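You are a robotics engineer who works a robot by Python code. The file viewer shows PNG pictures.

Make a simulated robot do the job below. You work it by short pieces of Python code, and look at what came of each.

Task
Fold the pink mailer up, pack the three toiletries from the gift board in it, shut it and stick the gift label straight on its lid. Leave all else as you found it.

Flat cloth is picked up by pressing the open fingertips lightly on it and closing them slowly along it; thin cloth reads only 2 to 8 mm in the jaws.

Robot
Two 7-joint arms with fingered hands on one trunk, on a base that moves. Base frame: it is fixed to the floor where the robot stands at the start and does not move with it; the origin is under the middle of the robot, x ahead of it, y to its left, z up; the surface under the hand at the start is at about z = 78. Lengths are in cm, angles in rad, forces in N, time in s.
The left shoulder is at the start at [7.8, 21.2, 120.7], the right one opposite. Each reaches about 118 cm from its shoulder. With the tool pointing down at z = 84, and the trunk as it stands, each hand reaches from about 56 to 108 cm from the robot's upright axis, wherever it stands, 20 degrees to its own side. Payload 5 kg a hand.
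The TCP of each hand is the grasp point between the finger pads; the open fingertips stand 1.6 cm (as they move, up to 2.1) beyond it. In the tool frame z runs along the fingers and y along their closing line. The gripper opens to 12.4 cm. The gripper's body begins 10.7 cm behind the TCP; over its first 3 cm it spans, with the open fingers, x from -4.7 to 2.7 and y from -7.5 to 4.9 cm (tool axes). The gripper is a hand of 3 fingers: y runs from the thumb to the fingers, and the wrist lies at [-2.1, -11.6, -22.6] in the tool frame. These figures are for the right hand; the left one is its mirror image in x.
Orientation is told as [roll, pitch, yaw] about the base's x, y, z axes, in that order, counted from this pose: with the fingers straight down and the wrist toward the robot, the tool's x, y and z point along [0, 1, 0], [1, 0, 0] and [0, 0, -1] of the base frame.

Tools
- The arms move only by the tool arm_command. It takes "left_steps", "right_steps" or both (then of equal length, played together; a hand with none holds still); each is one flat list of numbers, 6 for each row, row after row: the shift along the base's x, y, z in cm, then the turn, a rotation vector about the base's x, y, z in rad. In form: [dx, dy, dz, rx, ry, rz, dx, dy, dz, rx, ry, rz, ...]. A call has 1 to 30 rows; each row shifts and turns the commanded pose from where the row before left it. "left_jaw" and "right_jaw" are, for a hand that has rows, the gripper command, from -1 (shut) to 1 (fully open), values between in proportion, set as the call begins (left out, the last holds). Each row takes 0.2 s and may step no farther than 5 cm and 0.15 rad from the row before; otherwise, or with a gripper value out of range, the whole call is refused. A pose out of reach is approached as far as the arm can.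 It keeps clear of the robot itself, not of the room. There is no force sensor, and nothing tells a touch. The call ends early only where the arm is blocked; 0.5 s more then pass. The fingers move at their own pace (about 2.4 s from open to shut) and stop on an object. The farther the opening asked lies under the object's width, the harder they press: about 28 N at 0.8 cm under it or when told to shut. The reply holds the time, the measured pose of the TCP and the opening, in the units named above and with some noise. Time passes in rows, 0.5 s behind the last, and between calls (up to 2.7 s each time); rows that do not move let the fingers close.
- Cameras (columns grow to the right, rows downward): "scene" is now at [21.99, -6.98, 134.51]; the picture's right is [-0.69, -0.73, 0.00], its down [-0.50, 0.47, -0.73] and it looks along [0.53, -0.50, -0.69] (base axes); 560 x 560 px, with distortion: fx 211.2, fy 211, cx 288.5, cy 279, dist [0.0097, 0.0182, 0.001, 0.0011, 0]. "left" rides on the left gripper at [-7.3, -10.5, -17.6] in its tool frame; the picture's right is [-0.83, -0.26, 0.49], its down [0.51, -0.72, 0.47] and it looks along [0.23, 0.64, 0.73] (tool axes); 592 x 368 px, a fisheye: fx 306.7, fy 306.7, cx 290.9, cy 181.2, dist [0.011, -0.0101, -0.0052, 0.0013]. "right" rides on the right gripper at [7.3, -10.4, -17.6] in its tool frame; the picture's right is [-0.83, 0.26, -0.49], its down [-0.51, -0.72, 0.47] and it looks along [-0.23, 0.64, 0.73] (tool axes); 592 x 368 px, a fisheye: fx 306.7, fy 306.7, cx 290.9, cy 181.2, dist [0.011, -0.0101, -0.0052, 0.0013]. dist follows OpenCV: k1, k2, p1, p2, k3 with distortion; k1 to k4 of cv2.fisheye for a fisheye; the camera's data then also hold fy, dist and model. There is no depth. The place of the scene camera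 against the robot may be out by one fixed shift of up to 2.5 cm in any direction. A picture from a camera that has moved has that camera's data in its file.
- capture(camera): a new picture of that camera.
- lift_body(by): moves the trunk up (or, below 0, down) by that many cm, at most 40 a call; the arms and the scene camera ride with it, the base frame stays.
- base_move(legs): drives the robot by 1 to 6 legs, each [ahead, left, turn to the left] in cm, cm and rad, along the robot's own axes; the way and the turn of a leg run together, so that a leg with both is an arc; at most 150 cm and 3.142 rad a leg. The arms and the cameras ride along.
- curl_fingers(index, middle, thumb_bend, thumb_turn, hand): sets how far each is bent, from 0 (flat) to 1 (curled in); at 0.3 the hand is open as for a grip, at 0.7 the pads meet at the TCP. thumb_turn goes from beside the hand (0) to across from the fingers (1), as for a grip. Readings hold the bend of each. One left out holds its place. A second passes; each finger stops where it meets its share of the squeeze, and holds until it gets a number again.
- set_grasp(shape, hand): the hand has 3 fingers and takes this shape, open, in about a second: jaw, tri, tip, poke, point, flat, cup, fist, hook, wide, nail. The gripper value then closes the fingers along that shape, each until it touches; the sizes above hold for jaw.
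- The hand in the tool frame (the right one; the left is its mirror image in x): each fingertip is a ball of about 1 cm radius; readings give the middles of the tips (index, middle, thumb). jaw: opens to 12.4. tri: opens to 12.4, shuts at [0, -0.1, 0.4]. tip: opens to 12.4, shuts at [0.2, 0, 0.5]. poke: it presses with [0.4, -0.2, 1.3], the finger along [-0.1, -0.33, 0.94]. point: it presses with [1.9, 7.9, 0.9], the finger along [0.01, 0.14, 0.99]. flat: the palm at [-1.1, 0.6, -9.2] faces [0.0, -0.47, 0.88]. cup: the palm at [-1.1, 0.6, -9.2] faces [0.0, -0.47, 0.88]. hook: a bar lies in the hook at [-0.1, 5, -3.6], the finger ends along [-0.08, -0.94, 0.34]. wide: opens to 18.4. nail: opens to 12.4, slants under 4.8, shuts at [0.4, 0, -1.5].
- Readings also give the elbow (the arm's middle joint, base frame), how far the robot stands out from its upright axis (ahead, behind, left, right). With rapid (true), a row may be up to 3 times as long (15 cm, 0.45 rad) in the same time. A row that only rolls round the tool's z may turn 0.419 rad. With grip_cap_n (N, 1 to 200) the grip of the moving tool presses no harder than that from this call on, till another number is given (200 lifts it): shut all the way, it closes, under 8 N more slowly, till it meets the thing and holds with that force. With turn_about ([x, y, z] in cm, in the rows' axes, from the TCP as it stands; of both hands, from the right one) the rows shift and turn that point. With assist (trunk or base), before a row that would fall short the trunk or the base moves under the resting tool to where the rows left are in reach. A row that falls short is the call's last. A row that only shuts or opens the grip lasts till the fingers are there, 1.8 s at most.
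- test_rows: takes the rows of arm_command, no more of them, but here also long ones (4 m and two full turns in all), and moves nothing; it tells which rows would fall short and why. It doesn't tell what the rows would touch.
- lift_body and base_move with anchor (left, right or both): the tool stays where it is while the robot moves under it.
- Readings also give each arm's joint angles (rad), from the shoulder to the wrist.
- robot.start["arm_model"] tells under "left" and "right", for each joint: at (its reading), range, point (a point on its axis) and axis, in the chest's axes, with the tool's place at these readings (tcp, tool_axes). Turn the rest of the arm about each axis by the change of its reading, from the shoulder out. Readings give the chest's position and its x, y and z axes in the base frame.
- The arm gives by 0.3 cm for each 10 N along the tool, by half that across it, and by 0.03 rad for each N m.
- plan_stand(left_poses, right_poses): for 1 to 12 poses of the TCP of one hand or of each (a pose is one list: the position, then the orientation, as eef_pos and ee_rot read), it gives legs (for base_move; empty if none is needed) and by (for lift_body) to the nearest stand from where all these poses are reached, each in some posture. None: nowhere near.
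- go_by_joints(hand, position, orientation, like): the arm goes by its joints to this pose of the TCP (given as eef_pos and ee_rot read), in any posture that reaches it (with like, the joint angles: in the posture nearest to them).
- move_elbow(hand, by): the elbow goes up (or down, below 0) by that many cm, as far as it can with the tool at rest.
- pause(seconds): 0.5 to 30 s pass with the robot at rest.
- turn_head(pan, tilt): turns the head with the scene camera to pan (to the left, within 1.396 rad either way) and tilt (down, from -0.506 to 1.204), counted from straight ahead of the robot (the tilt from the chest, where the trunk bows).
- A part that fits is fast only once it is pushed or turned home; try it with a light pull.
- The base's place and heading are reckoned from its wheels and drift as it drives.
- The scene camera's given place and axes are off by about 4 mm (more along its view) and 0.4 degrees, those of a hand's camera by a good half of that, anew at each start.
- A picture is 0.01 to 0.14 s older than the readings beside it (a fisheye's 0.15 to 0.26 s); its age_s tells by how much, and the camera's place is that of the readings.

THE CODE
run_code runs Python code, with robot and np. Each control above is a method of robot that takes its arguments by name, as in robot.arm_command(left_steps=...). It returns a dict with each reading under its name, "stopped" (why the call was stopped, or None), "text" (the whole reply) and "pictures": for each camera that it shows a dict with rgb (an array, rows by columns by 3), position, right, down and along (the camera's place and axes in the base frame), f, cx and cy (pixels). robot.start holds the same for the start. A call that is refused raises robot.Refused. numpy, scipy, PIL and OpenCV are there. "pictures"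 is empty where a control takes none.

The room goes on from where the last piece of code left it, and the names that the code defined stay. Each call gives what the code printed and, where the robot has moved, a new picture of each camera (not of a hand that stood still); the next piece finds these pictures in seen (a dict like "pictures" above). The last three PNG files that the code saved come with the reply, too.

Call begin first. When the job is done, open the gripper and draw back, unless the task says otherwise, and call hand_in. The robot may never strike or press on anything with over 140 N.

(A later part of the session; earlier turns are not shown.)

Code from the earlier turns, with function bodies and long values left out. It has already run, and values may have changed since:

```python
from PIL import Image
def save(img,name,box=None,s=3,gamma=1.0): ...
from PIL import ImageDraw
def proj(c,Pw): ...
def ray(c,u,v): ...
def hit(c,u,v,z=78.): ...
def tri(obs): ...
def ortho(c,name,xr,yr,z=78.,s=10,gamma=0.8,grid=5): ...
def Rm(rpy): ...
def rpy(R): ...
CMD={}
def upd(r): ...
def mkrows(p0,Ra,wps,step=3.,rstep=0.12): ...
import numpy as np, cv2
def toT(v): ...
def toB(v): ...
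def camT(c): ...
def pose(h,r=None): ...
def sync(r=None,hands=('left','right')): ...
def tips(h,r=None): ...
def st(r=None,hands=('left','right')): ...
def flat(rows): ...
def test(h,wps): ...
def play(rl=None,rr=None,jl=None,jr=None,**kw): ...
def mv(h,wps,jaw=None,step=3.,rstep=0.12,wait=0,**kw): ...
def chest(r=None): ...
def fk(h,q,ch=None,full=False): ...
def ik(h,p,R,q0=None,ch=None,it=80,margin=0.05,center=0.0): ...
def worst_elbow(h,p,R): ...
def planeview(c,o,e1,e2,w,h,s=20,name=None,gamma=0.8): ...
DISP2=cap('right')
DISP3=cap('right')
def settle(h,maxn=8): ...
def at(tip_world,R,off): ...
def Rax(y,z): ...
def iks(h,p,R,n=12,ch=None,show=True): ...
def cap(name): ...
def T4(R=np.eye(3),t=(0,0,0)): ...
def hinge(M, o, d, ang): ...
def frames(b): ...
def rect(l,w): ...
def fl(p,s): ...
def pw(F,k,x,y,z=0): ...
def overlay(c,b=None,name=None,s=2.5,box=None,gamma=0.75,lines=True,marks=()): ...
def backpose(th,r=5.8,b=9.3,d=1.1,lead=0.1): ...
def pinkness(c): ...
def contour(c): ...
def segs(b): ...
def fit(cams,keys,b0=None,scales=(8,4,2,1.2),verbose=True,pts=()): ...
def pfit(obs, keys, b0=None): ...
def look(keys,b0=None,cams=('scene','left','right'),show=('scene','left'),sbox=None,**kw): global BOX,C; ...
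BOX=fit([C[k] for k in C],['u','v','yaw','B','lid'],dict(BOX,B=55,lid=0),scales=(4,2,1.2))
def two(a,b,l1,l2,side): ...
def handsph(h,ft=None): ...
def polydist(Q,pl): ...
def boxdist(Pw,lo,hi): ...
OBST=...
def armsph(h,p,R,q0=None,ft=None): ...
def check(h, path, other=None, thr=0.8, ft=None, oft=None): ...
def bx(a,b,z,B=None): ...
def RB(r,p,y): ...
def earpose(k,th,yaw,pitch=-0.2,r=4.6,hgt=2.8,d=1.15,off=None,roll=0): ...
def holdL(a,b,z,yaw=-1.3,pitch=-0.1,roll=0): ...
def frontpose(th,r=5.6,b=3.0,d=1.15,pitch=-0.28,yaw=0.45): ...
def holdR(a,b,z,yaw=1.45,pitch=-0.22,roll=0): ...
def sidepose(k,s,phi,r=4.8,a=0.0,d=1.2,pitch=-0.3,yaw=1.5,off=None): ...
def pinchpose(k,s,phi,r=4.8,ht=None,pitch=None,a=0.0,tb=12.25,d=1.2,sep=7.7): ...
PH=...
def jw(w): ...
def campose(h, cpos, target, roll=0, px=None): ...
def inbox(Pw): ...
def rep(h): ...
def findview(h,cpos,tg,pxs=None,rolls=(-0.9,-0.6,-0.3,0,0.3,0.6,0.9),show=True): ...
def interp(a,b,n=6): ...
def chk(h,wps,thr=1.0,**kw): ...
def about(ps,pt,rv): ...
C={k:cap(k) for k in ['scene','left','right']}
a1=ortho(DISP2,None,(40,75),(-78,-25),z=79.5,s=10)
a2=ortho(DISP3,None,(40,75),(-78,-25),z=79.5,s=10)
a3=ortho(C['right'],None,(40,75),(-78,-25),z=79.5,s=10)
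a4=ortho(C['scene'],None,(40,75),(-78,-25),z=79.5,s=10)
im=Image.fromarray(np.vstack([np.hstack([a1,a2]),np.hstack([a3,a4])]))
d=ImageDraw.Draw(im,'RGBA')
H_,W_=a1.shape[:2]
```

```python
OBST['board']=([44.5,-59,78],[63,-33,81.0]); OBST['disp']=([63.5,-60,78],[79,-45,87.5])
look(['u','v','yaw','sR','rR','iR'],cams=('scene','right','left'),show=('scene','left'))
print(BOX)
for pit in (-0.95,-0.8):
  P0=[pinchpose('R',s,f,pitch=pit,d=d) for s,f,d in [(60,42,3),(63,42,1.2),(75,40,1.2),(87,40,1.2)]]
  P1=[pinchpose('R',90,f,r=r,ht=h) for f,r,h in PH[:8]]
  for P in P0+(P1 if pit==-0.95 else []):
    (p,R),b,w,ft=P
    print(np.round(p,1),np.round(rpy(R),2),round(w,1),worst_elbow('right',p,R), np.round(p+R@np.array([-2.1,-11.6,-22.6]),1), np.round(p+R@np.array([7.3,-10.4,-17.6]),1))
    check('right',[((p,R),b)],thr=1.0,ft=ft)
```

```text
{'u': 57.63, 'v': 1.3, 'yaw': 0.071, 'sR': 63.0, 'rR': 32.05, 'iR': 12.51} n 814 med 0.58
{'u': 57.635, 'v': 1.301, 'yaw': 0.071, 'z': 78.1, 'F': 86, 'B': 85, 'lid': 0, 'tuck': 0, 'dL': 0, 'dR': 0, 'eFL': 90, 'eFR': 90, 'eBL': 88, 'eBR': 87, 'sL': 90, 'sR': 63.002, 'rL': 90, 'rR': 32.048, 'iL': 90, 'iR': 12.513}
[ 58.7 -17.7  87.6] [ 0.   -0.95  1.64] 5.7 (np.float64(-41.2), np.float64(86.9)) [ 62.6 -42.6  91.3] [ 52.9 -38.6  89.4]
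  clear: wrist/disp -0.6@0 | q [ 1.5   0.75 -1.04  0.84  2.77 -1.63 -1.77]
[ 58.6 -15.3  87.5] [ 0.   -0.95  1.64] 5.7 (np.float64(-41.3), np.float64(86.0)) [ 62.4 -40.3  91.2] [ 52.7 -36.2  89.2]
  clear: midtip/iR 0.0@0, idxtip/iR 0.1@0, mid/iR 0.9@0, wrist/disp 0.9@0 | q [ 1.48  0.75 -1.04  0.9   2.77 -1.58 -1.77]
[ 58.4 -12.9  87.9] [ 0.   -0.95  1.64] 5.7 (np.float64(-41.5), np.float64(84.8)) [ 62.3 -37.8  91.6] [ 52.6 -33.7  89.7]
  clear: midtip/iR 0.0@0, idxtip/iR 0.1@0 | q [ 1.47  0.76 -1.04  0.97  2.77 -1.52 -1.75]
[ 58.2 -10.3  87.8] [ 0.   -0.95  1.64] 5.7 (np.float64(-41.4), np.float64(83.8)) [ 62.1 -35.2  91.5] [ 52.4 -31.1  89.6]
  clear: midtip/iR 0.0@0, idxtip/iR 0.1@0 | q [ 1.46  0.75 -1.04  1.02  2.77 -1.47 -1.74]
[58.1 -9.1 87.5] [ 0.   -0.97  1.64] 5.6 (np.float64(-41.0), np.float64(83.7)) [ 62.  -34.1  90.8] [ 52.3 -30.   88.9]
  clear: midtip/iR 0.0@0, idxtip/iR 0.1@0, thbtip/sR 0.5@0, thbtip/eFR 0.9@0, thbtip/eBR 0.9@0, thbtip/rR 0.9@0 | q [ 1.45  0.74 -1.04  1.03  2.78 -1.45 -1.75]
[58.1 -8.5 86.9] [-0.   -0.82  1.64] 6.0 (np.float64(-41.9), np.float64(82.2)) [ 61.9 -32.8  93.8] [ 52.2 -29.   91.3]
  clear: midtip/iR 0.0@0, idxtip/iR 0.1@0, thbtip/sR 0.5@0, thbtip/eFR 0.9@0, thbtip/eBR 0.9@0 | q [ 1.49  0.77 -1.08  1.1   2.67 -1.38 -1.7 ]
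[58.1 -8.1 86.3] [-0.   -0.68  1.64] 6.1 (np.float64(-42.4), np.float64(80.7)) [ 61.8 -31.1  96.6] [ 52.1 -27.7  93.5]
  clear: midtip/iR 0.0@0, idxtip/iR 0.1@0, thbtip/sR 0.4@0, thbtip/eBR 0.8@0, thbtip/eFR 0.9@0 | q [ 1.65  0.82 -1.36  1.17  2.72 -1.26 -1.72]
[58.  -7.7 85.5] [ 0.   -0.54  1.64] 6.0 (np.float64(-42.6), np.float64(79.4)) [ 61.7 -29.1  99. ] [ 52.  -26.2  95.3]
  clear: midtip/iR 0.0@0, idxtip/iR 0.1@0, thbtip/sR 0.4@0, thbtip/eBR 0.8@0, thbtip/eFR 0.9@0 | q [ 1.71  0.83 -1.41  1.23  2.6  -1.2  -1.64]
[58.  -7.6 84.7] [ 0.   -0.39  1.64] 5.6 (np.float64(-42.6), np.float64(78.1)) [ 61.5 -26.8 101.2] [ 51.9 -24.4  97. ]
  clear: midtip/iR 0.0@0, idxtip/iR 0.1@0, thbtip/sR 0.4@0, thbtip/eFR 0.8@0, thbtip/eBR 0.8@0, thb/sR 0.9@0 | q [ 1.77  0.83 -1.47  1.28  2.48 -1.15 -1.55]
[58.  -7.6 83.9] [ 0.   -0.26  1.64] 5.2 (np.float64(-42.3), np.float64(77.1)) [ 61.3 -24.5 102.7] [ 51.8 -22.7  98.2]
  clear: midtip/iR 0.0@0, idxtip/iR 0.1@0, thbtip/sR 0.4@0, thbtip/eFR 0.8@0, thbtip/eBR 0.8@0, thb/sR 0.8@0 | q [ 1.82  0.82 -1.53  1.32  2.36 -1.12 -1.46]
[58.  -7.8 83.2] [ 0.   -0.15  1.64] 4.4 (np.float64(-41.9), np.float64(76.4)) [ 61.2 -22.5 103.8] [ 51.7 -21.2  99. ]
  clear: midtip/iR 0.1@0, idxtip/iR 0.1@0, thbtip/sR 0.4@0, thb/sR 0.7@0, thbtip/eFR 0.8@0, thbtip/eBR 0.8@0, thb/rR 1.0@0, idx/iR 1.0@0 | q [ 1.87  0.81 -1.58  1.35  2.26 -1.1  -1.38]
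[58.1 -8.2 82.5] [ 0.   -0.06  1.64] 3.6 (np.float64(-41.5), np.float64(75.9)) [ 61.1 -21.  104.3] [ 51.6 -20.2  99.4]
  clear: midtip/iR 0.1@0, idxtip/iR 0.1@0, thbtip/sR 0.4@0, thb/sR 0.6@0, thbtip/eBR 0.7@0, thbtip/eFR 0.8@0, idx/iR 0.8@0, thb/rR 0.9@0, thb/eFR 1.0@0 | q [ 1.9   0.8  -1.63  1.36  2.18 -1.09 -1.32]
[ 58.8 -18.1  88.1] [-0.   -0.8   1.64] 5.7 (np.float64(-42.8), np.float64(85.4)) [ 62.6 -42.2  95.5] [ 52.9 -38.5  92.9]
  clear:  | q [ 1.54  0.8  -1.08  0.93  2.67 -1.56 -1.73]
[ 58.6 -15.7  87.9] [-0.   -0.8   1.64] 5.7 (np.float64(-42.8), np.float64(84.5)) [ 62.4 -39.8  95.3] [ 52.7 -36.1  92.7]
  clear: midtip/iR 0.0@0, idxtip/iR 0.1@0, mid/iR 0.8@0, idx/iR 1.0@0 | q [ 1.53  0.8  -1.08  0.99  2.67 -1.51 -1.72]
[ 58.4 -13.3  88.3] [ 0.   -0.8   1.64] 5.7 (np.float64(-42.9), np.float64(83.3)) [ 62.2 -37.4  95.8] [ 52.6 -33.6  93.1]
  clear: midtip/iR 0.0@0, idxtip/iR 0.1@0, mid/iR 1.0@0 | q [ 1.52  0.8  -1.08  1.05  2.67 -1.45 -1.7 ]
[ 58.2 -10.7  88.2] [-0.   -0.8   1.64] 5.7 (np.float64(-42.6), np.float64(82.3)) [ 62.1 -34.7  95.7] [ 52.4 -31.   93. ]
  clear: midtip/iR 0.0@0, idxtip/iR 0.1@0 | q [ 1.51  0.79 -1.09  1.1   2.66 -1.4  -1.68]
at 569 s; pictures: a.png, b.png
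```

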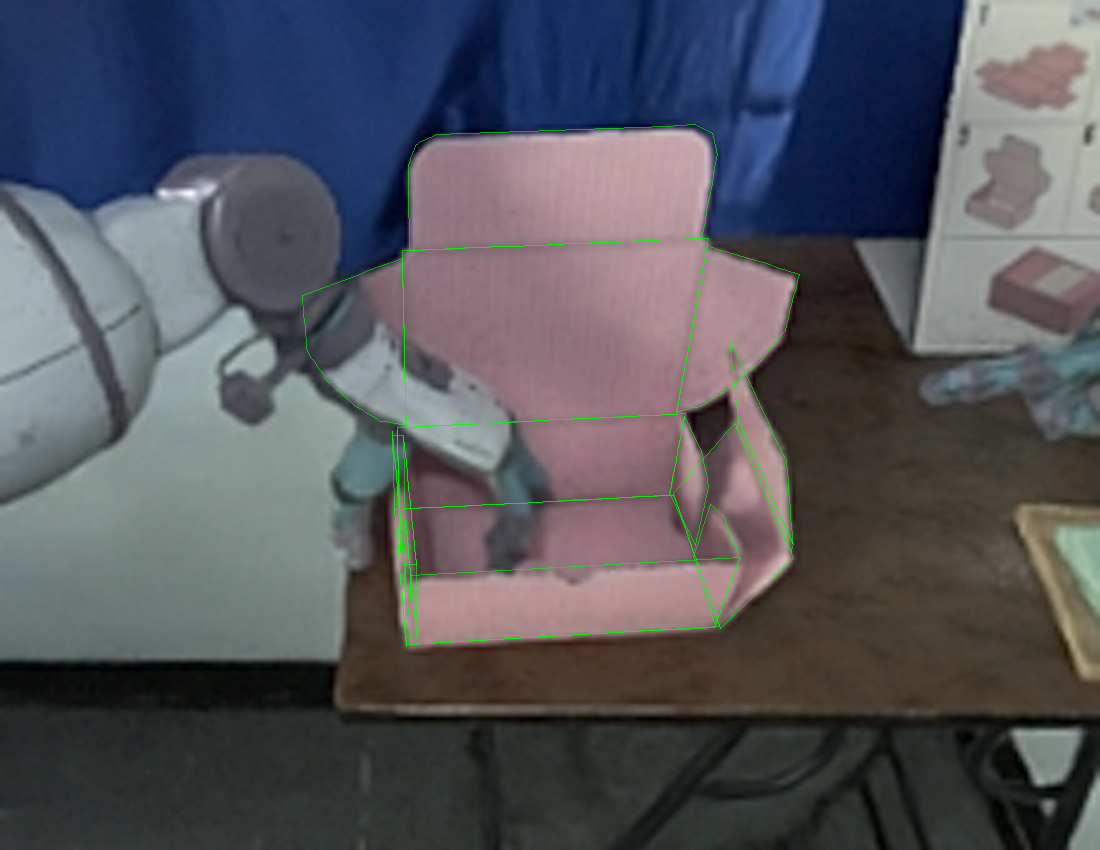

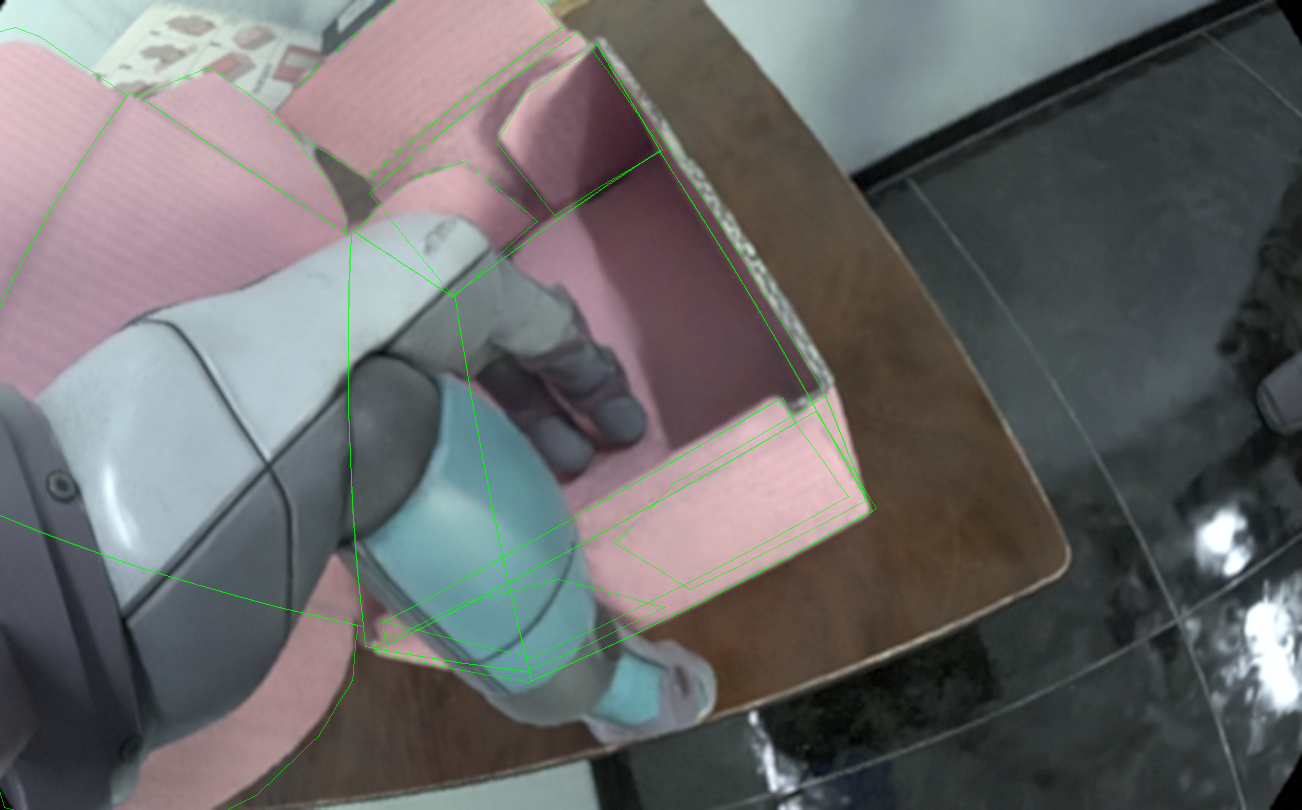

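```python
mv('right',[(np.array([59.3,-29,91.]),RB(0,-0.5,np.pi/2))])
upd(robot.set_grasp(shape='jaw',hand='right')); sync_=None
P0=[pinchpose('R',s,f,pitch=pit,d=d) for s,f,d,pit in [(60,42,3,-.8),(63,42,1.2,-.8),(75,40,1.2,-.85),(87,40,1.2,-.93)]]
P1=[pinchpose('R',90,f,r=r,ht=h) for f,r,h in PH]
mv('right',[(CMD['right'][0],None)],jaw=jw(5.7),grip_cap_n=200); settle('right')
chk('right',[P0[0][0]],ft=P0[0][3])
rep('right')
mv('right',[P0[0][0]],step=2.0)
rep('right')
look([],show=('scene','right'))
```

```text
clear:  | q [ 1.59  0.81 -1.21  0.92  2.76 -1.54 -1.78]
5.67 [[-1.23, -26.71, 14.13], [1.1, -26.57, 14.29], [-0.57, -33.53, 10.5]] [ 0.01  0.14 -0.12] [-0.002 -0.003 -0.003]
5.67 [[-0.91, -16.38, 12.39], [1.42, -16.29, 12.59], [-0.22, -21.83, 6.91]] [0.1  0.15 0.11] [-0.002 -0.005 -0.002]
at 576 s; pictures: scene, right, a.png, b.png
```

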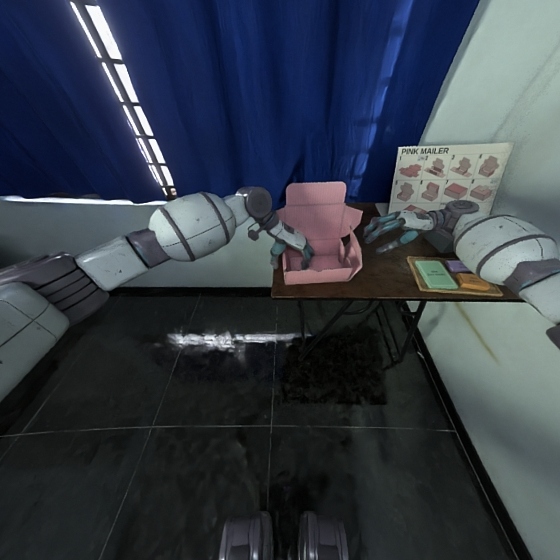

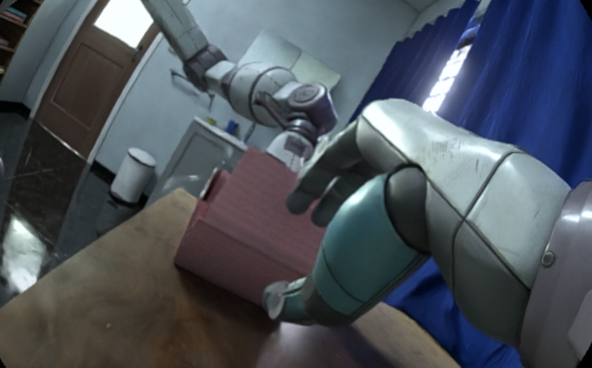

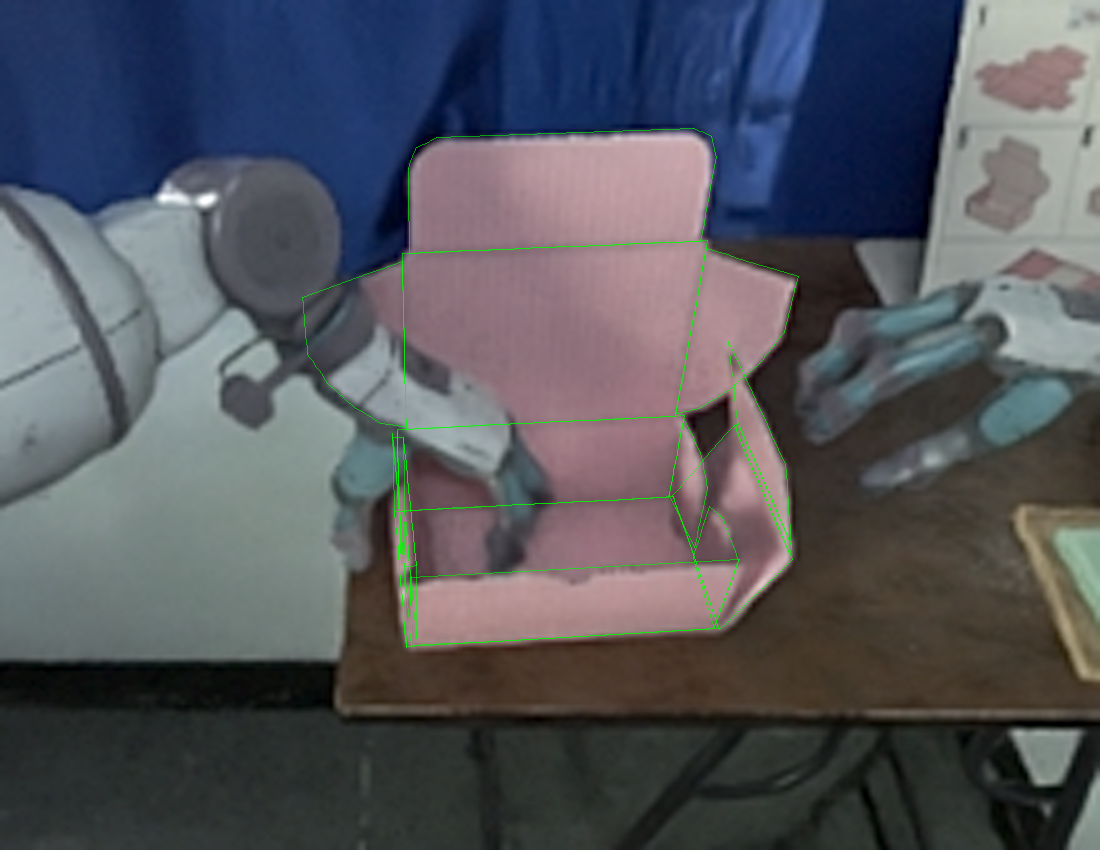

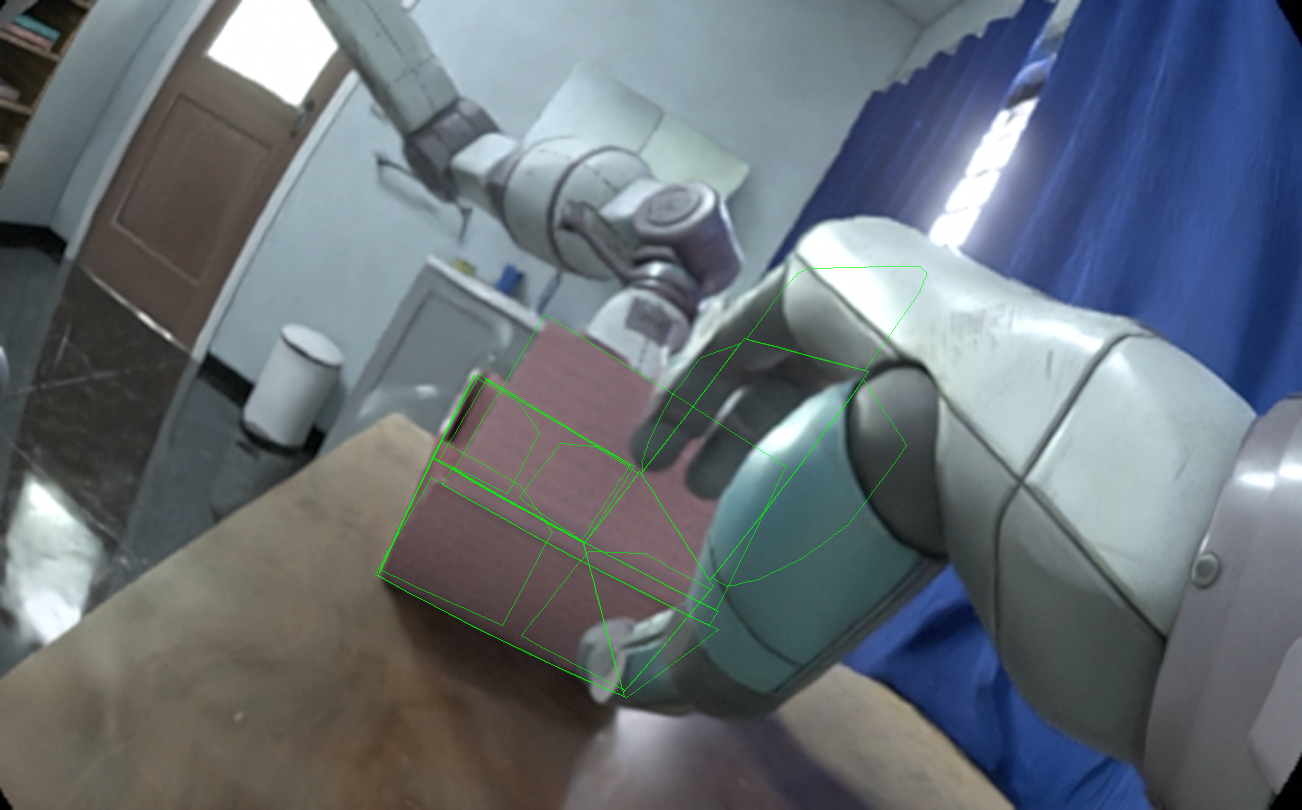

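```python
mv('right',[P[0] for P in P0[1:]],step=1.0,rstep=0.06); rep('right'); rep('left')
for P in P1[:3]:
    mv('right',[P[0]],jaw=jw(P[2]),step=0.8,rstep=0.06); rep('right')
look(['u','v','yaw','sR','rR','iR'],b0=dict(sR=90,rR=40,iR=35),cams=('scene','left','right'),show=('scene','left','right'))
```

```text
5.83 [[-0.95, -8.84, 12.59], [1.45, -8.75, 12.73], [-0.18, -13.52, 6.39]] [0.14 0.19 0.06] [-0.003 -0.001  0.002]
7.91 [[-0.63, 3.47, 1.34], [1.8, 3.53, 1.3], [0.21, 13.58, 2.12]] [-0.24 -0.39  0.85] [-0.022 -0.006  0.001]
5.53 [[-1.15, -7.9, 12.27], [1.26, -7.93, 12.36], [-0.35, -12.35, 6.0]] [-0.04 -0.07  0.12] [ 0.003  0.002 -0.   ]
5.94 [[-1.07, -6.73, 11.32], [1.45, -6.76, 11.48], [-0.15, -12.31, 5.48]] [0.07 0.08 0.  ] [-0.001 -0.004  0.002]
5.94 [[-1.06, -5.96, 10.18], [1.28, -5.92, 10.28], [-0.14, -12.32, 5.2]] [ 0.08  0.05 -0.02] [ 0.001 -0.005 -0.   ]
{'u': 57.62, 'v': 1.32, 'yaw': 0.07, 'sR': 85.69, 'rR': 57.99, 'iR': 19.63} n 846 med 0.62
at 581 s; pictures: scene, right, a.png, b.png, c.png
```

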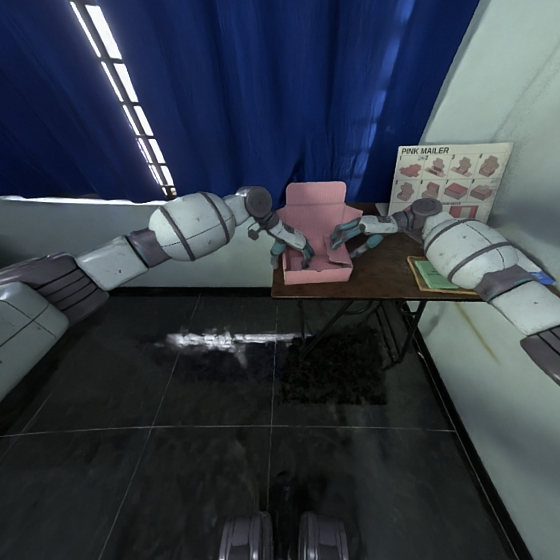

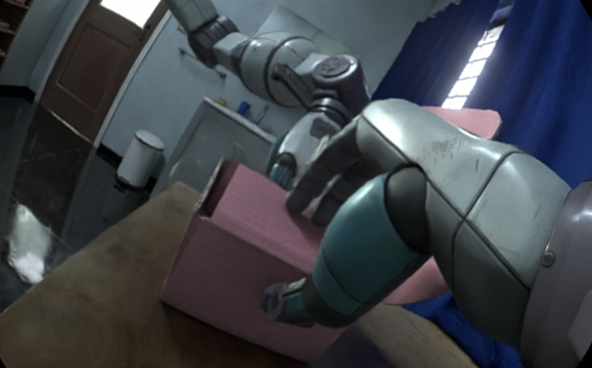

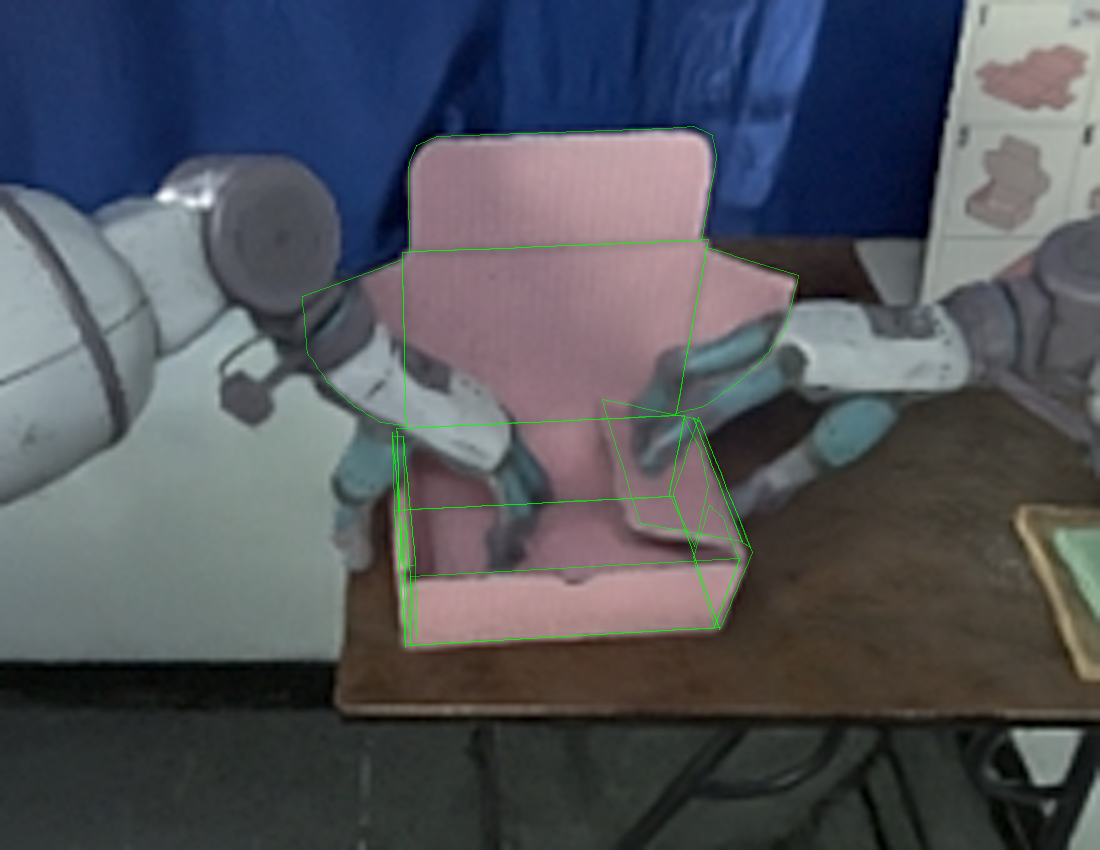

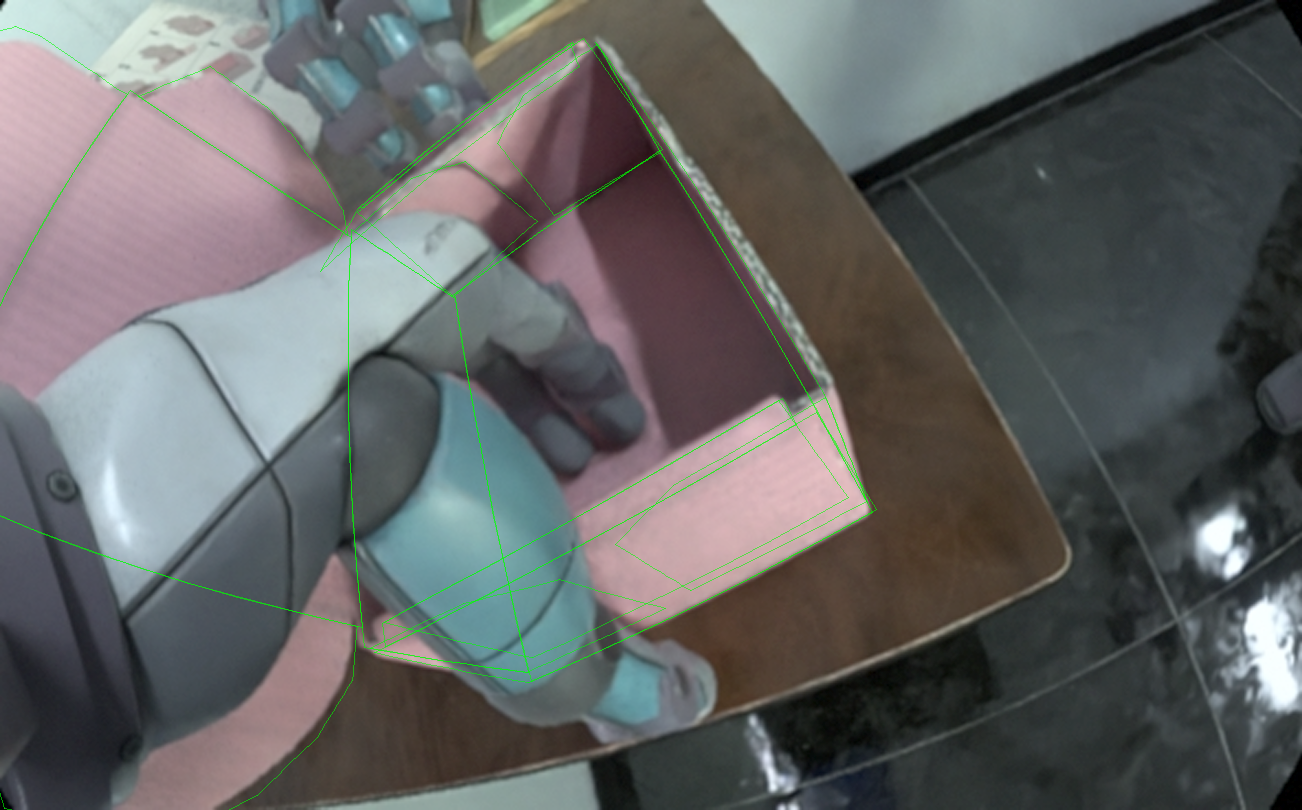

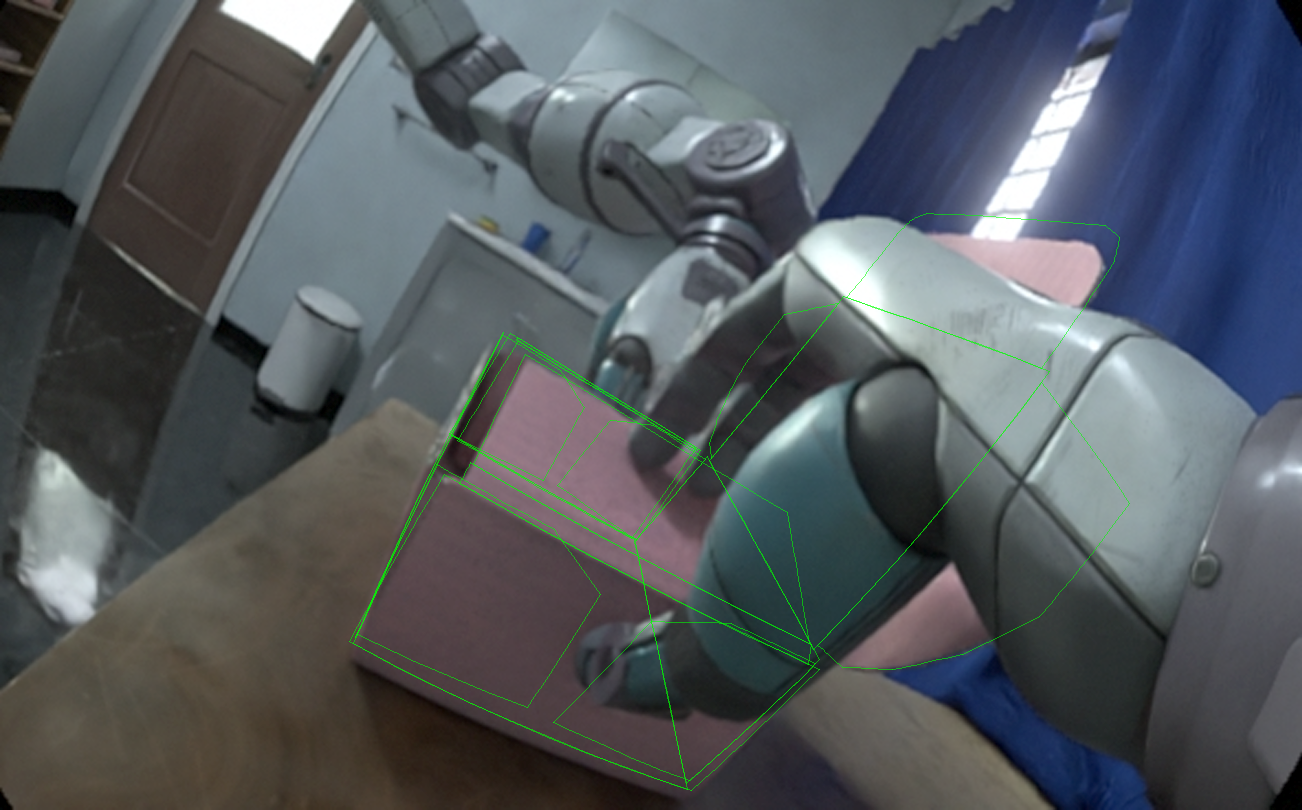

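```python
for P in P1[3:7]:
    mv('right',[P[0]],jaw=jw(P[2]),step=0.8,rstep=0.06); rep('right')
rep('left')
look(['u','v','yaw','sR','rR','iR'],b0=dict(sR=88,rR=70,iR=65),cams=('scene','left','right'),show=('scene','left','right'))
```

```text
5.91 [[-1.18, -5.4, 8.77], [1.3, -5.43, 8.79], [-0.31, -12.39, 4.72]] [-0.08  0.05 -0.19] [-0.002  0.001 -0.002]
5.69 [[-0.92, -5.13, 7.75], [1.43, -5.1, 7.84], [-0.08, -12.4, 4.97]] [0.09 0.14 0.15] [-0.002 -0.     0.001]
4.72 [[-0.87, -5.6, 6.51], [1.32, -5.29, 6.64], [-0.08, -11.93, 4.92]] [0.12 0.09 0.35] [-0.001 -0.001 -0.   ]
4.15 [[-1.0, -6.1, 5.14], [1.27, -6.07, 5.29], [-0.18, -11.98, 4.48]] [ 0.01 -0.03  0.11] [-0.002 -0.004 -0.001]
7.88 [[-0.73, 3.51, 1.28], [1.81, 3.48, 1.26], [0.19, 13.53, 2.13]] [-0.25 -0.41  0.85] [-0.02  -0.005  0.003]
{'u': 57.64, 'v': 1.28, 'yaw': 0.06, 'sR': 87.56, 'rR': 92.56, 'iR': 36.63} n 1013 med 0.93
at 585 s; pictures: scene, right, a.png, b.png, c.png
```

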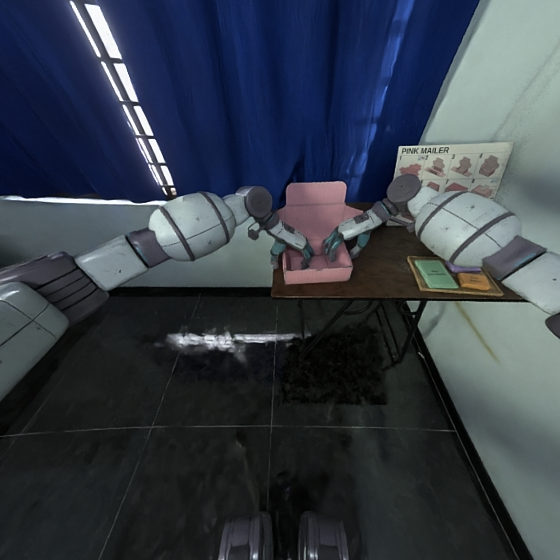

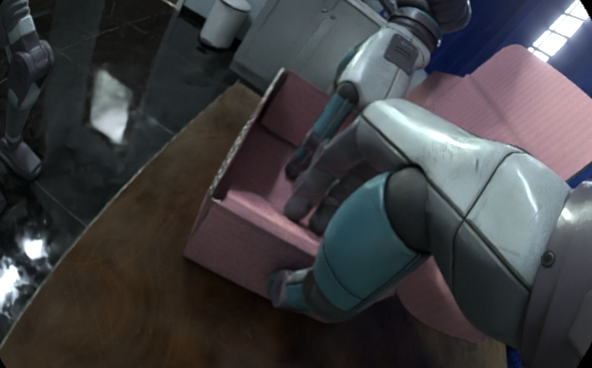

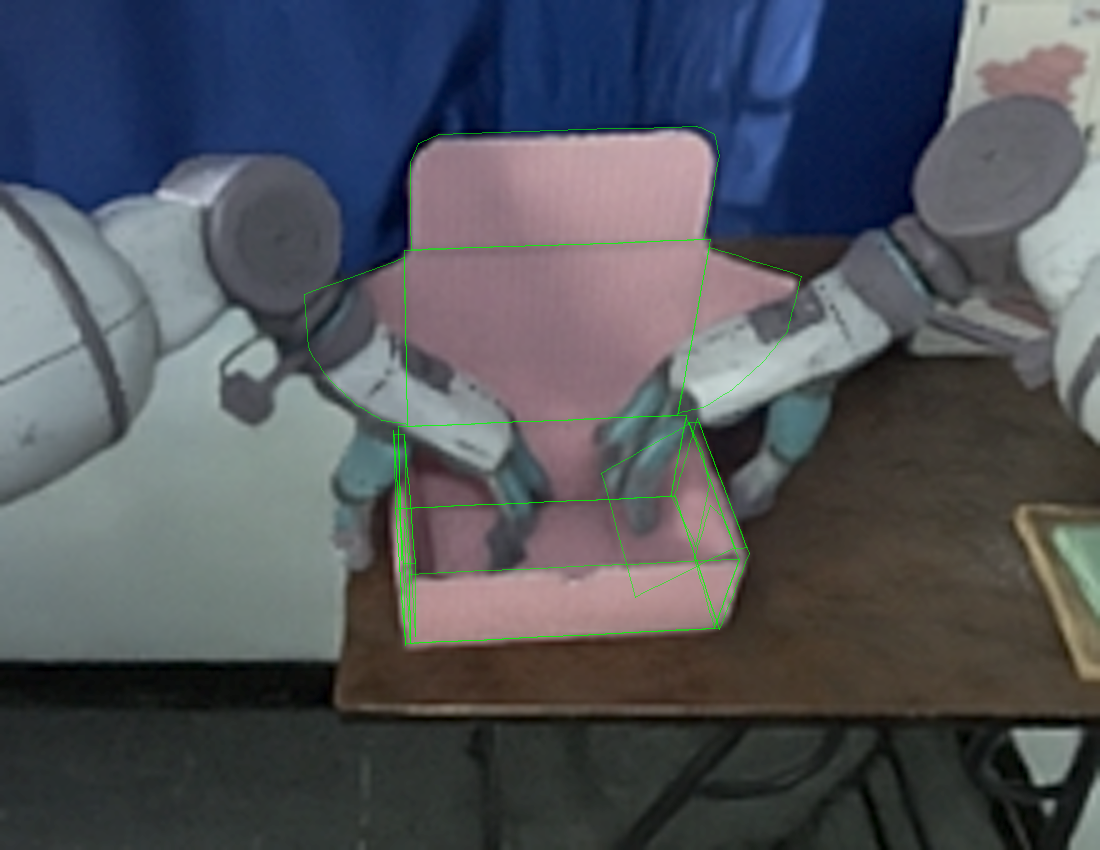

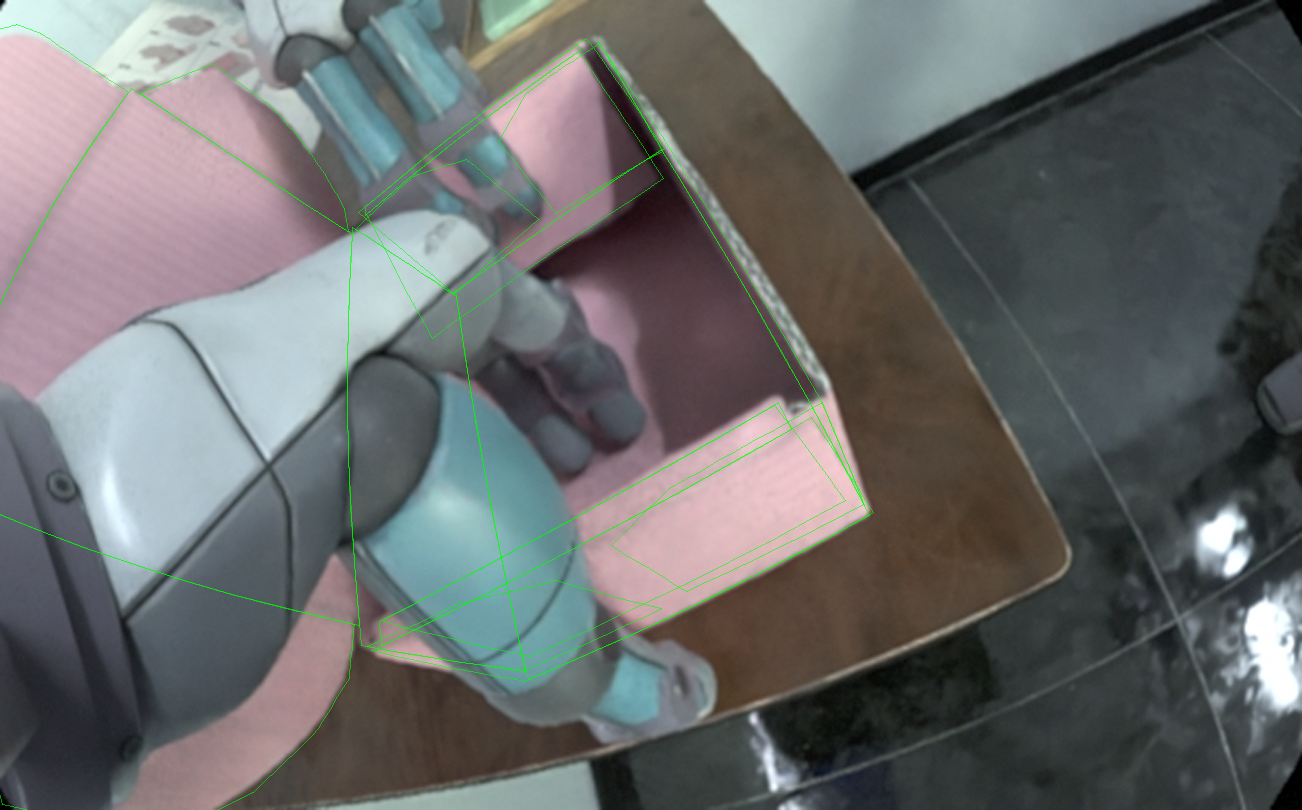

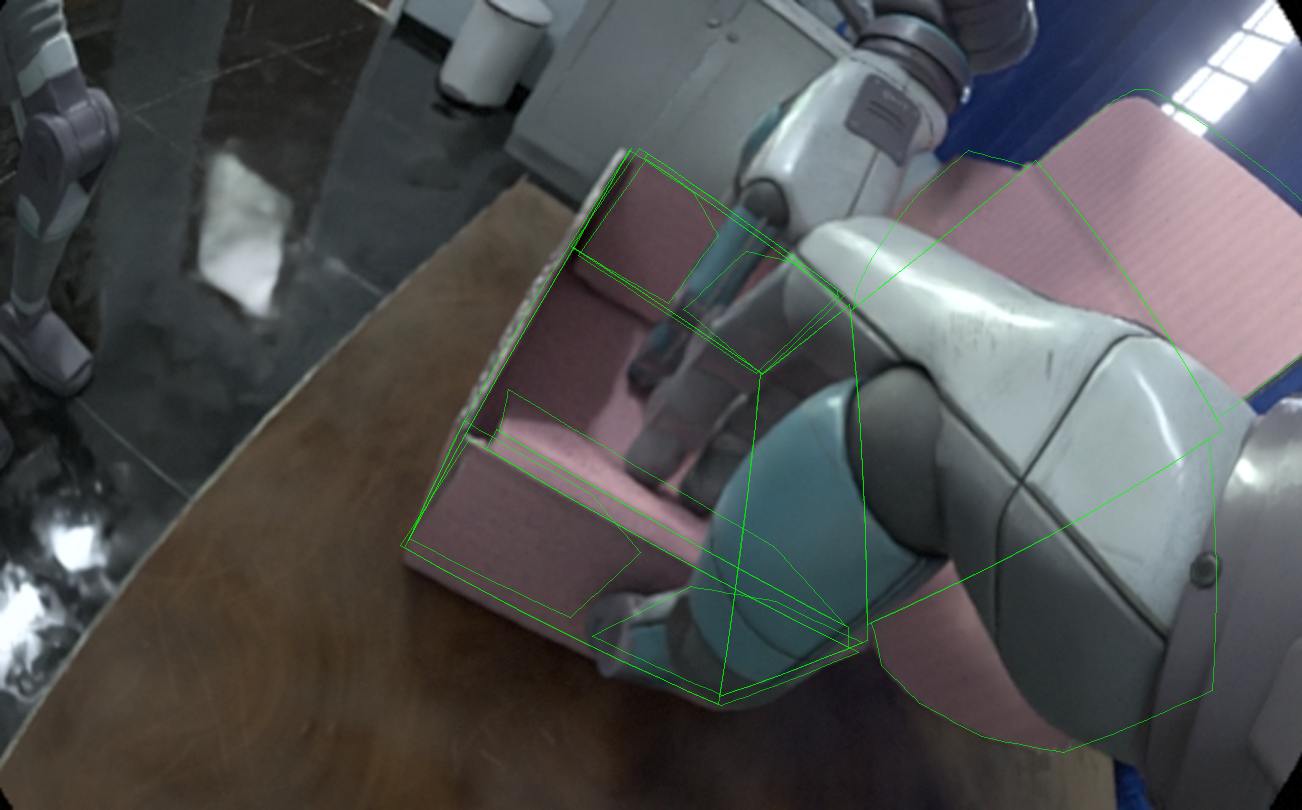

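```python
BOX.update(u=57.63,v=1.3,yaw=0.07)
P=pinchpose('R',90,143,r=4.65,ht=4.0,a=1.3)
mv('right',[P[0]],jaw=jw(P[2]+0.2),step=0.6,rstep=0.06); rep('right')
P=pinchpose('R',90,150,r=4.6,ht=3.8,a=2.6)
mv('right',[P[0]],jaw=jw(P[2]+0.3),step=0.6,rstep=0.06); rep('right')
RPr=RB(0,0,np.pi/2)
chk('right',[(bx(2.6,-9.8,2.3),RPr)],thr=0.8)
mv('right',[(bx(2.6,-9.6,3.3),RPr)],step=0.6,rstep=0.06); rep('right')
mv('right',[(bx(2.6,-9.9,2.4),RPr)],step=0.6,rstep=0.06); rep('right')
look(['sR','rR','iR'],b0=dict(sR=88,rR=85,iR=75),cams=('scene','left','right'),show=('scene','left','right'))
```

```text
4.27 [[0.25, -6.03, 4.4], [2.52, -5.82, 4.57], [0.94, -12.03, 4.02]] [-0.03  0.2  -0.1 ] [-0.002  0.003  0.003]
4.05 [[1.43, -6.21, 4.14], [3.86, -6.26, 4.18], [2.38, -12.21, 4.02]] [-0.03  0.24  0.09] [ 0.002  0.001 -0.001]
  clear: mid/iR -1.2@5, idx/iR -1.2@4, idxtip/iR -0.4@0, midtip/iR -0.4@0, thbtip/sR 0.5@0, thb/sR 0.6@0, midtip/base 0.7@5, idxtip/base 0.7@5, thbtip/eBR 0.8@0, wrist/dR 0.8@5 | q [ 1.58  0.67 -1.07  1.25  1.76 -1.36 -1.23]
4.09 [[1.74, -6.46, 2.76], [4.16, -6.68, 2.9], [2.7, -12.45, 3.04]] [0.04 0.13 0.01] [ 0.    -0.004  0.001]
3.86 [[1.81, -6.98, 1.86], [4.19, -6.91, 1.97], [2.7, -12.78, 2.22]] [0.05 0.1  0.09] [ 0.    -0.006  0.   ]
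{'sR': 87.47, 'rR': 85.35, 'iR': 74.3} n 901 med 1.04
at 589 s; pictures: scene, right, a.png, b.png, c.png
```

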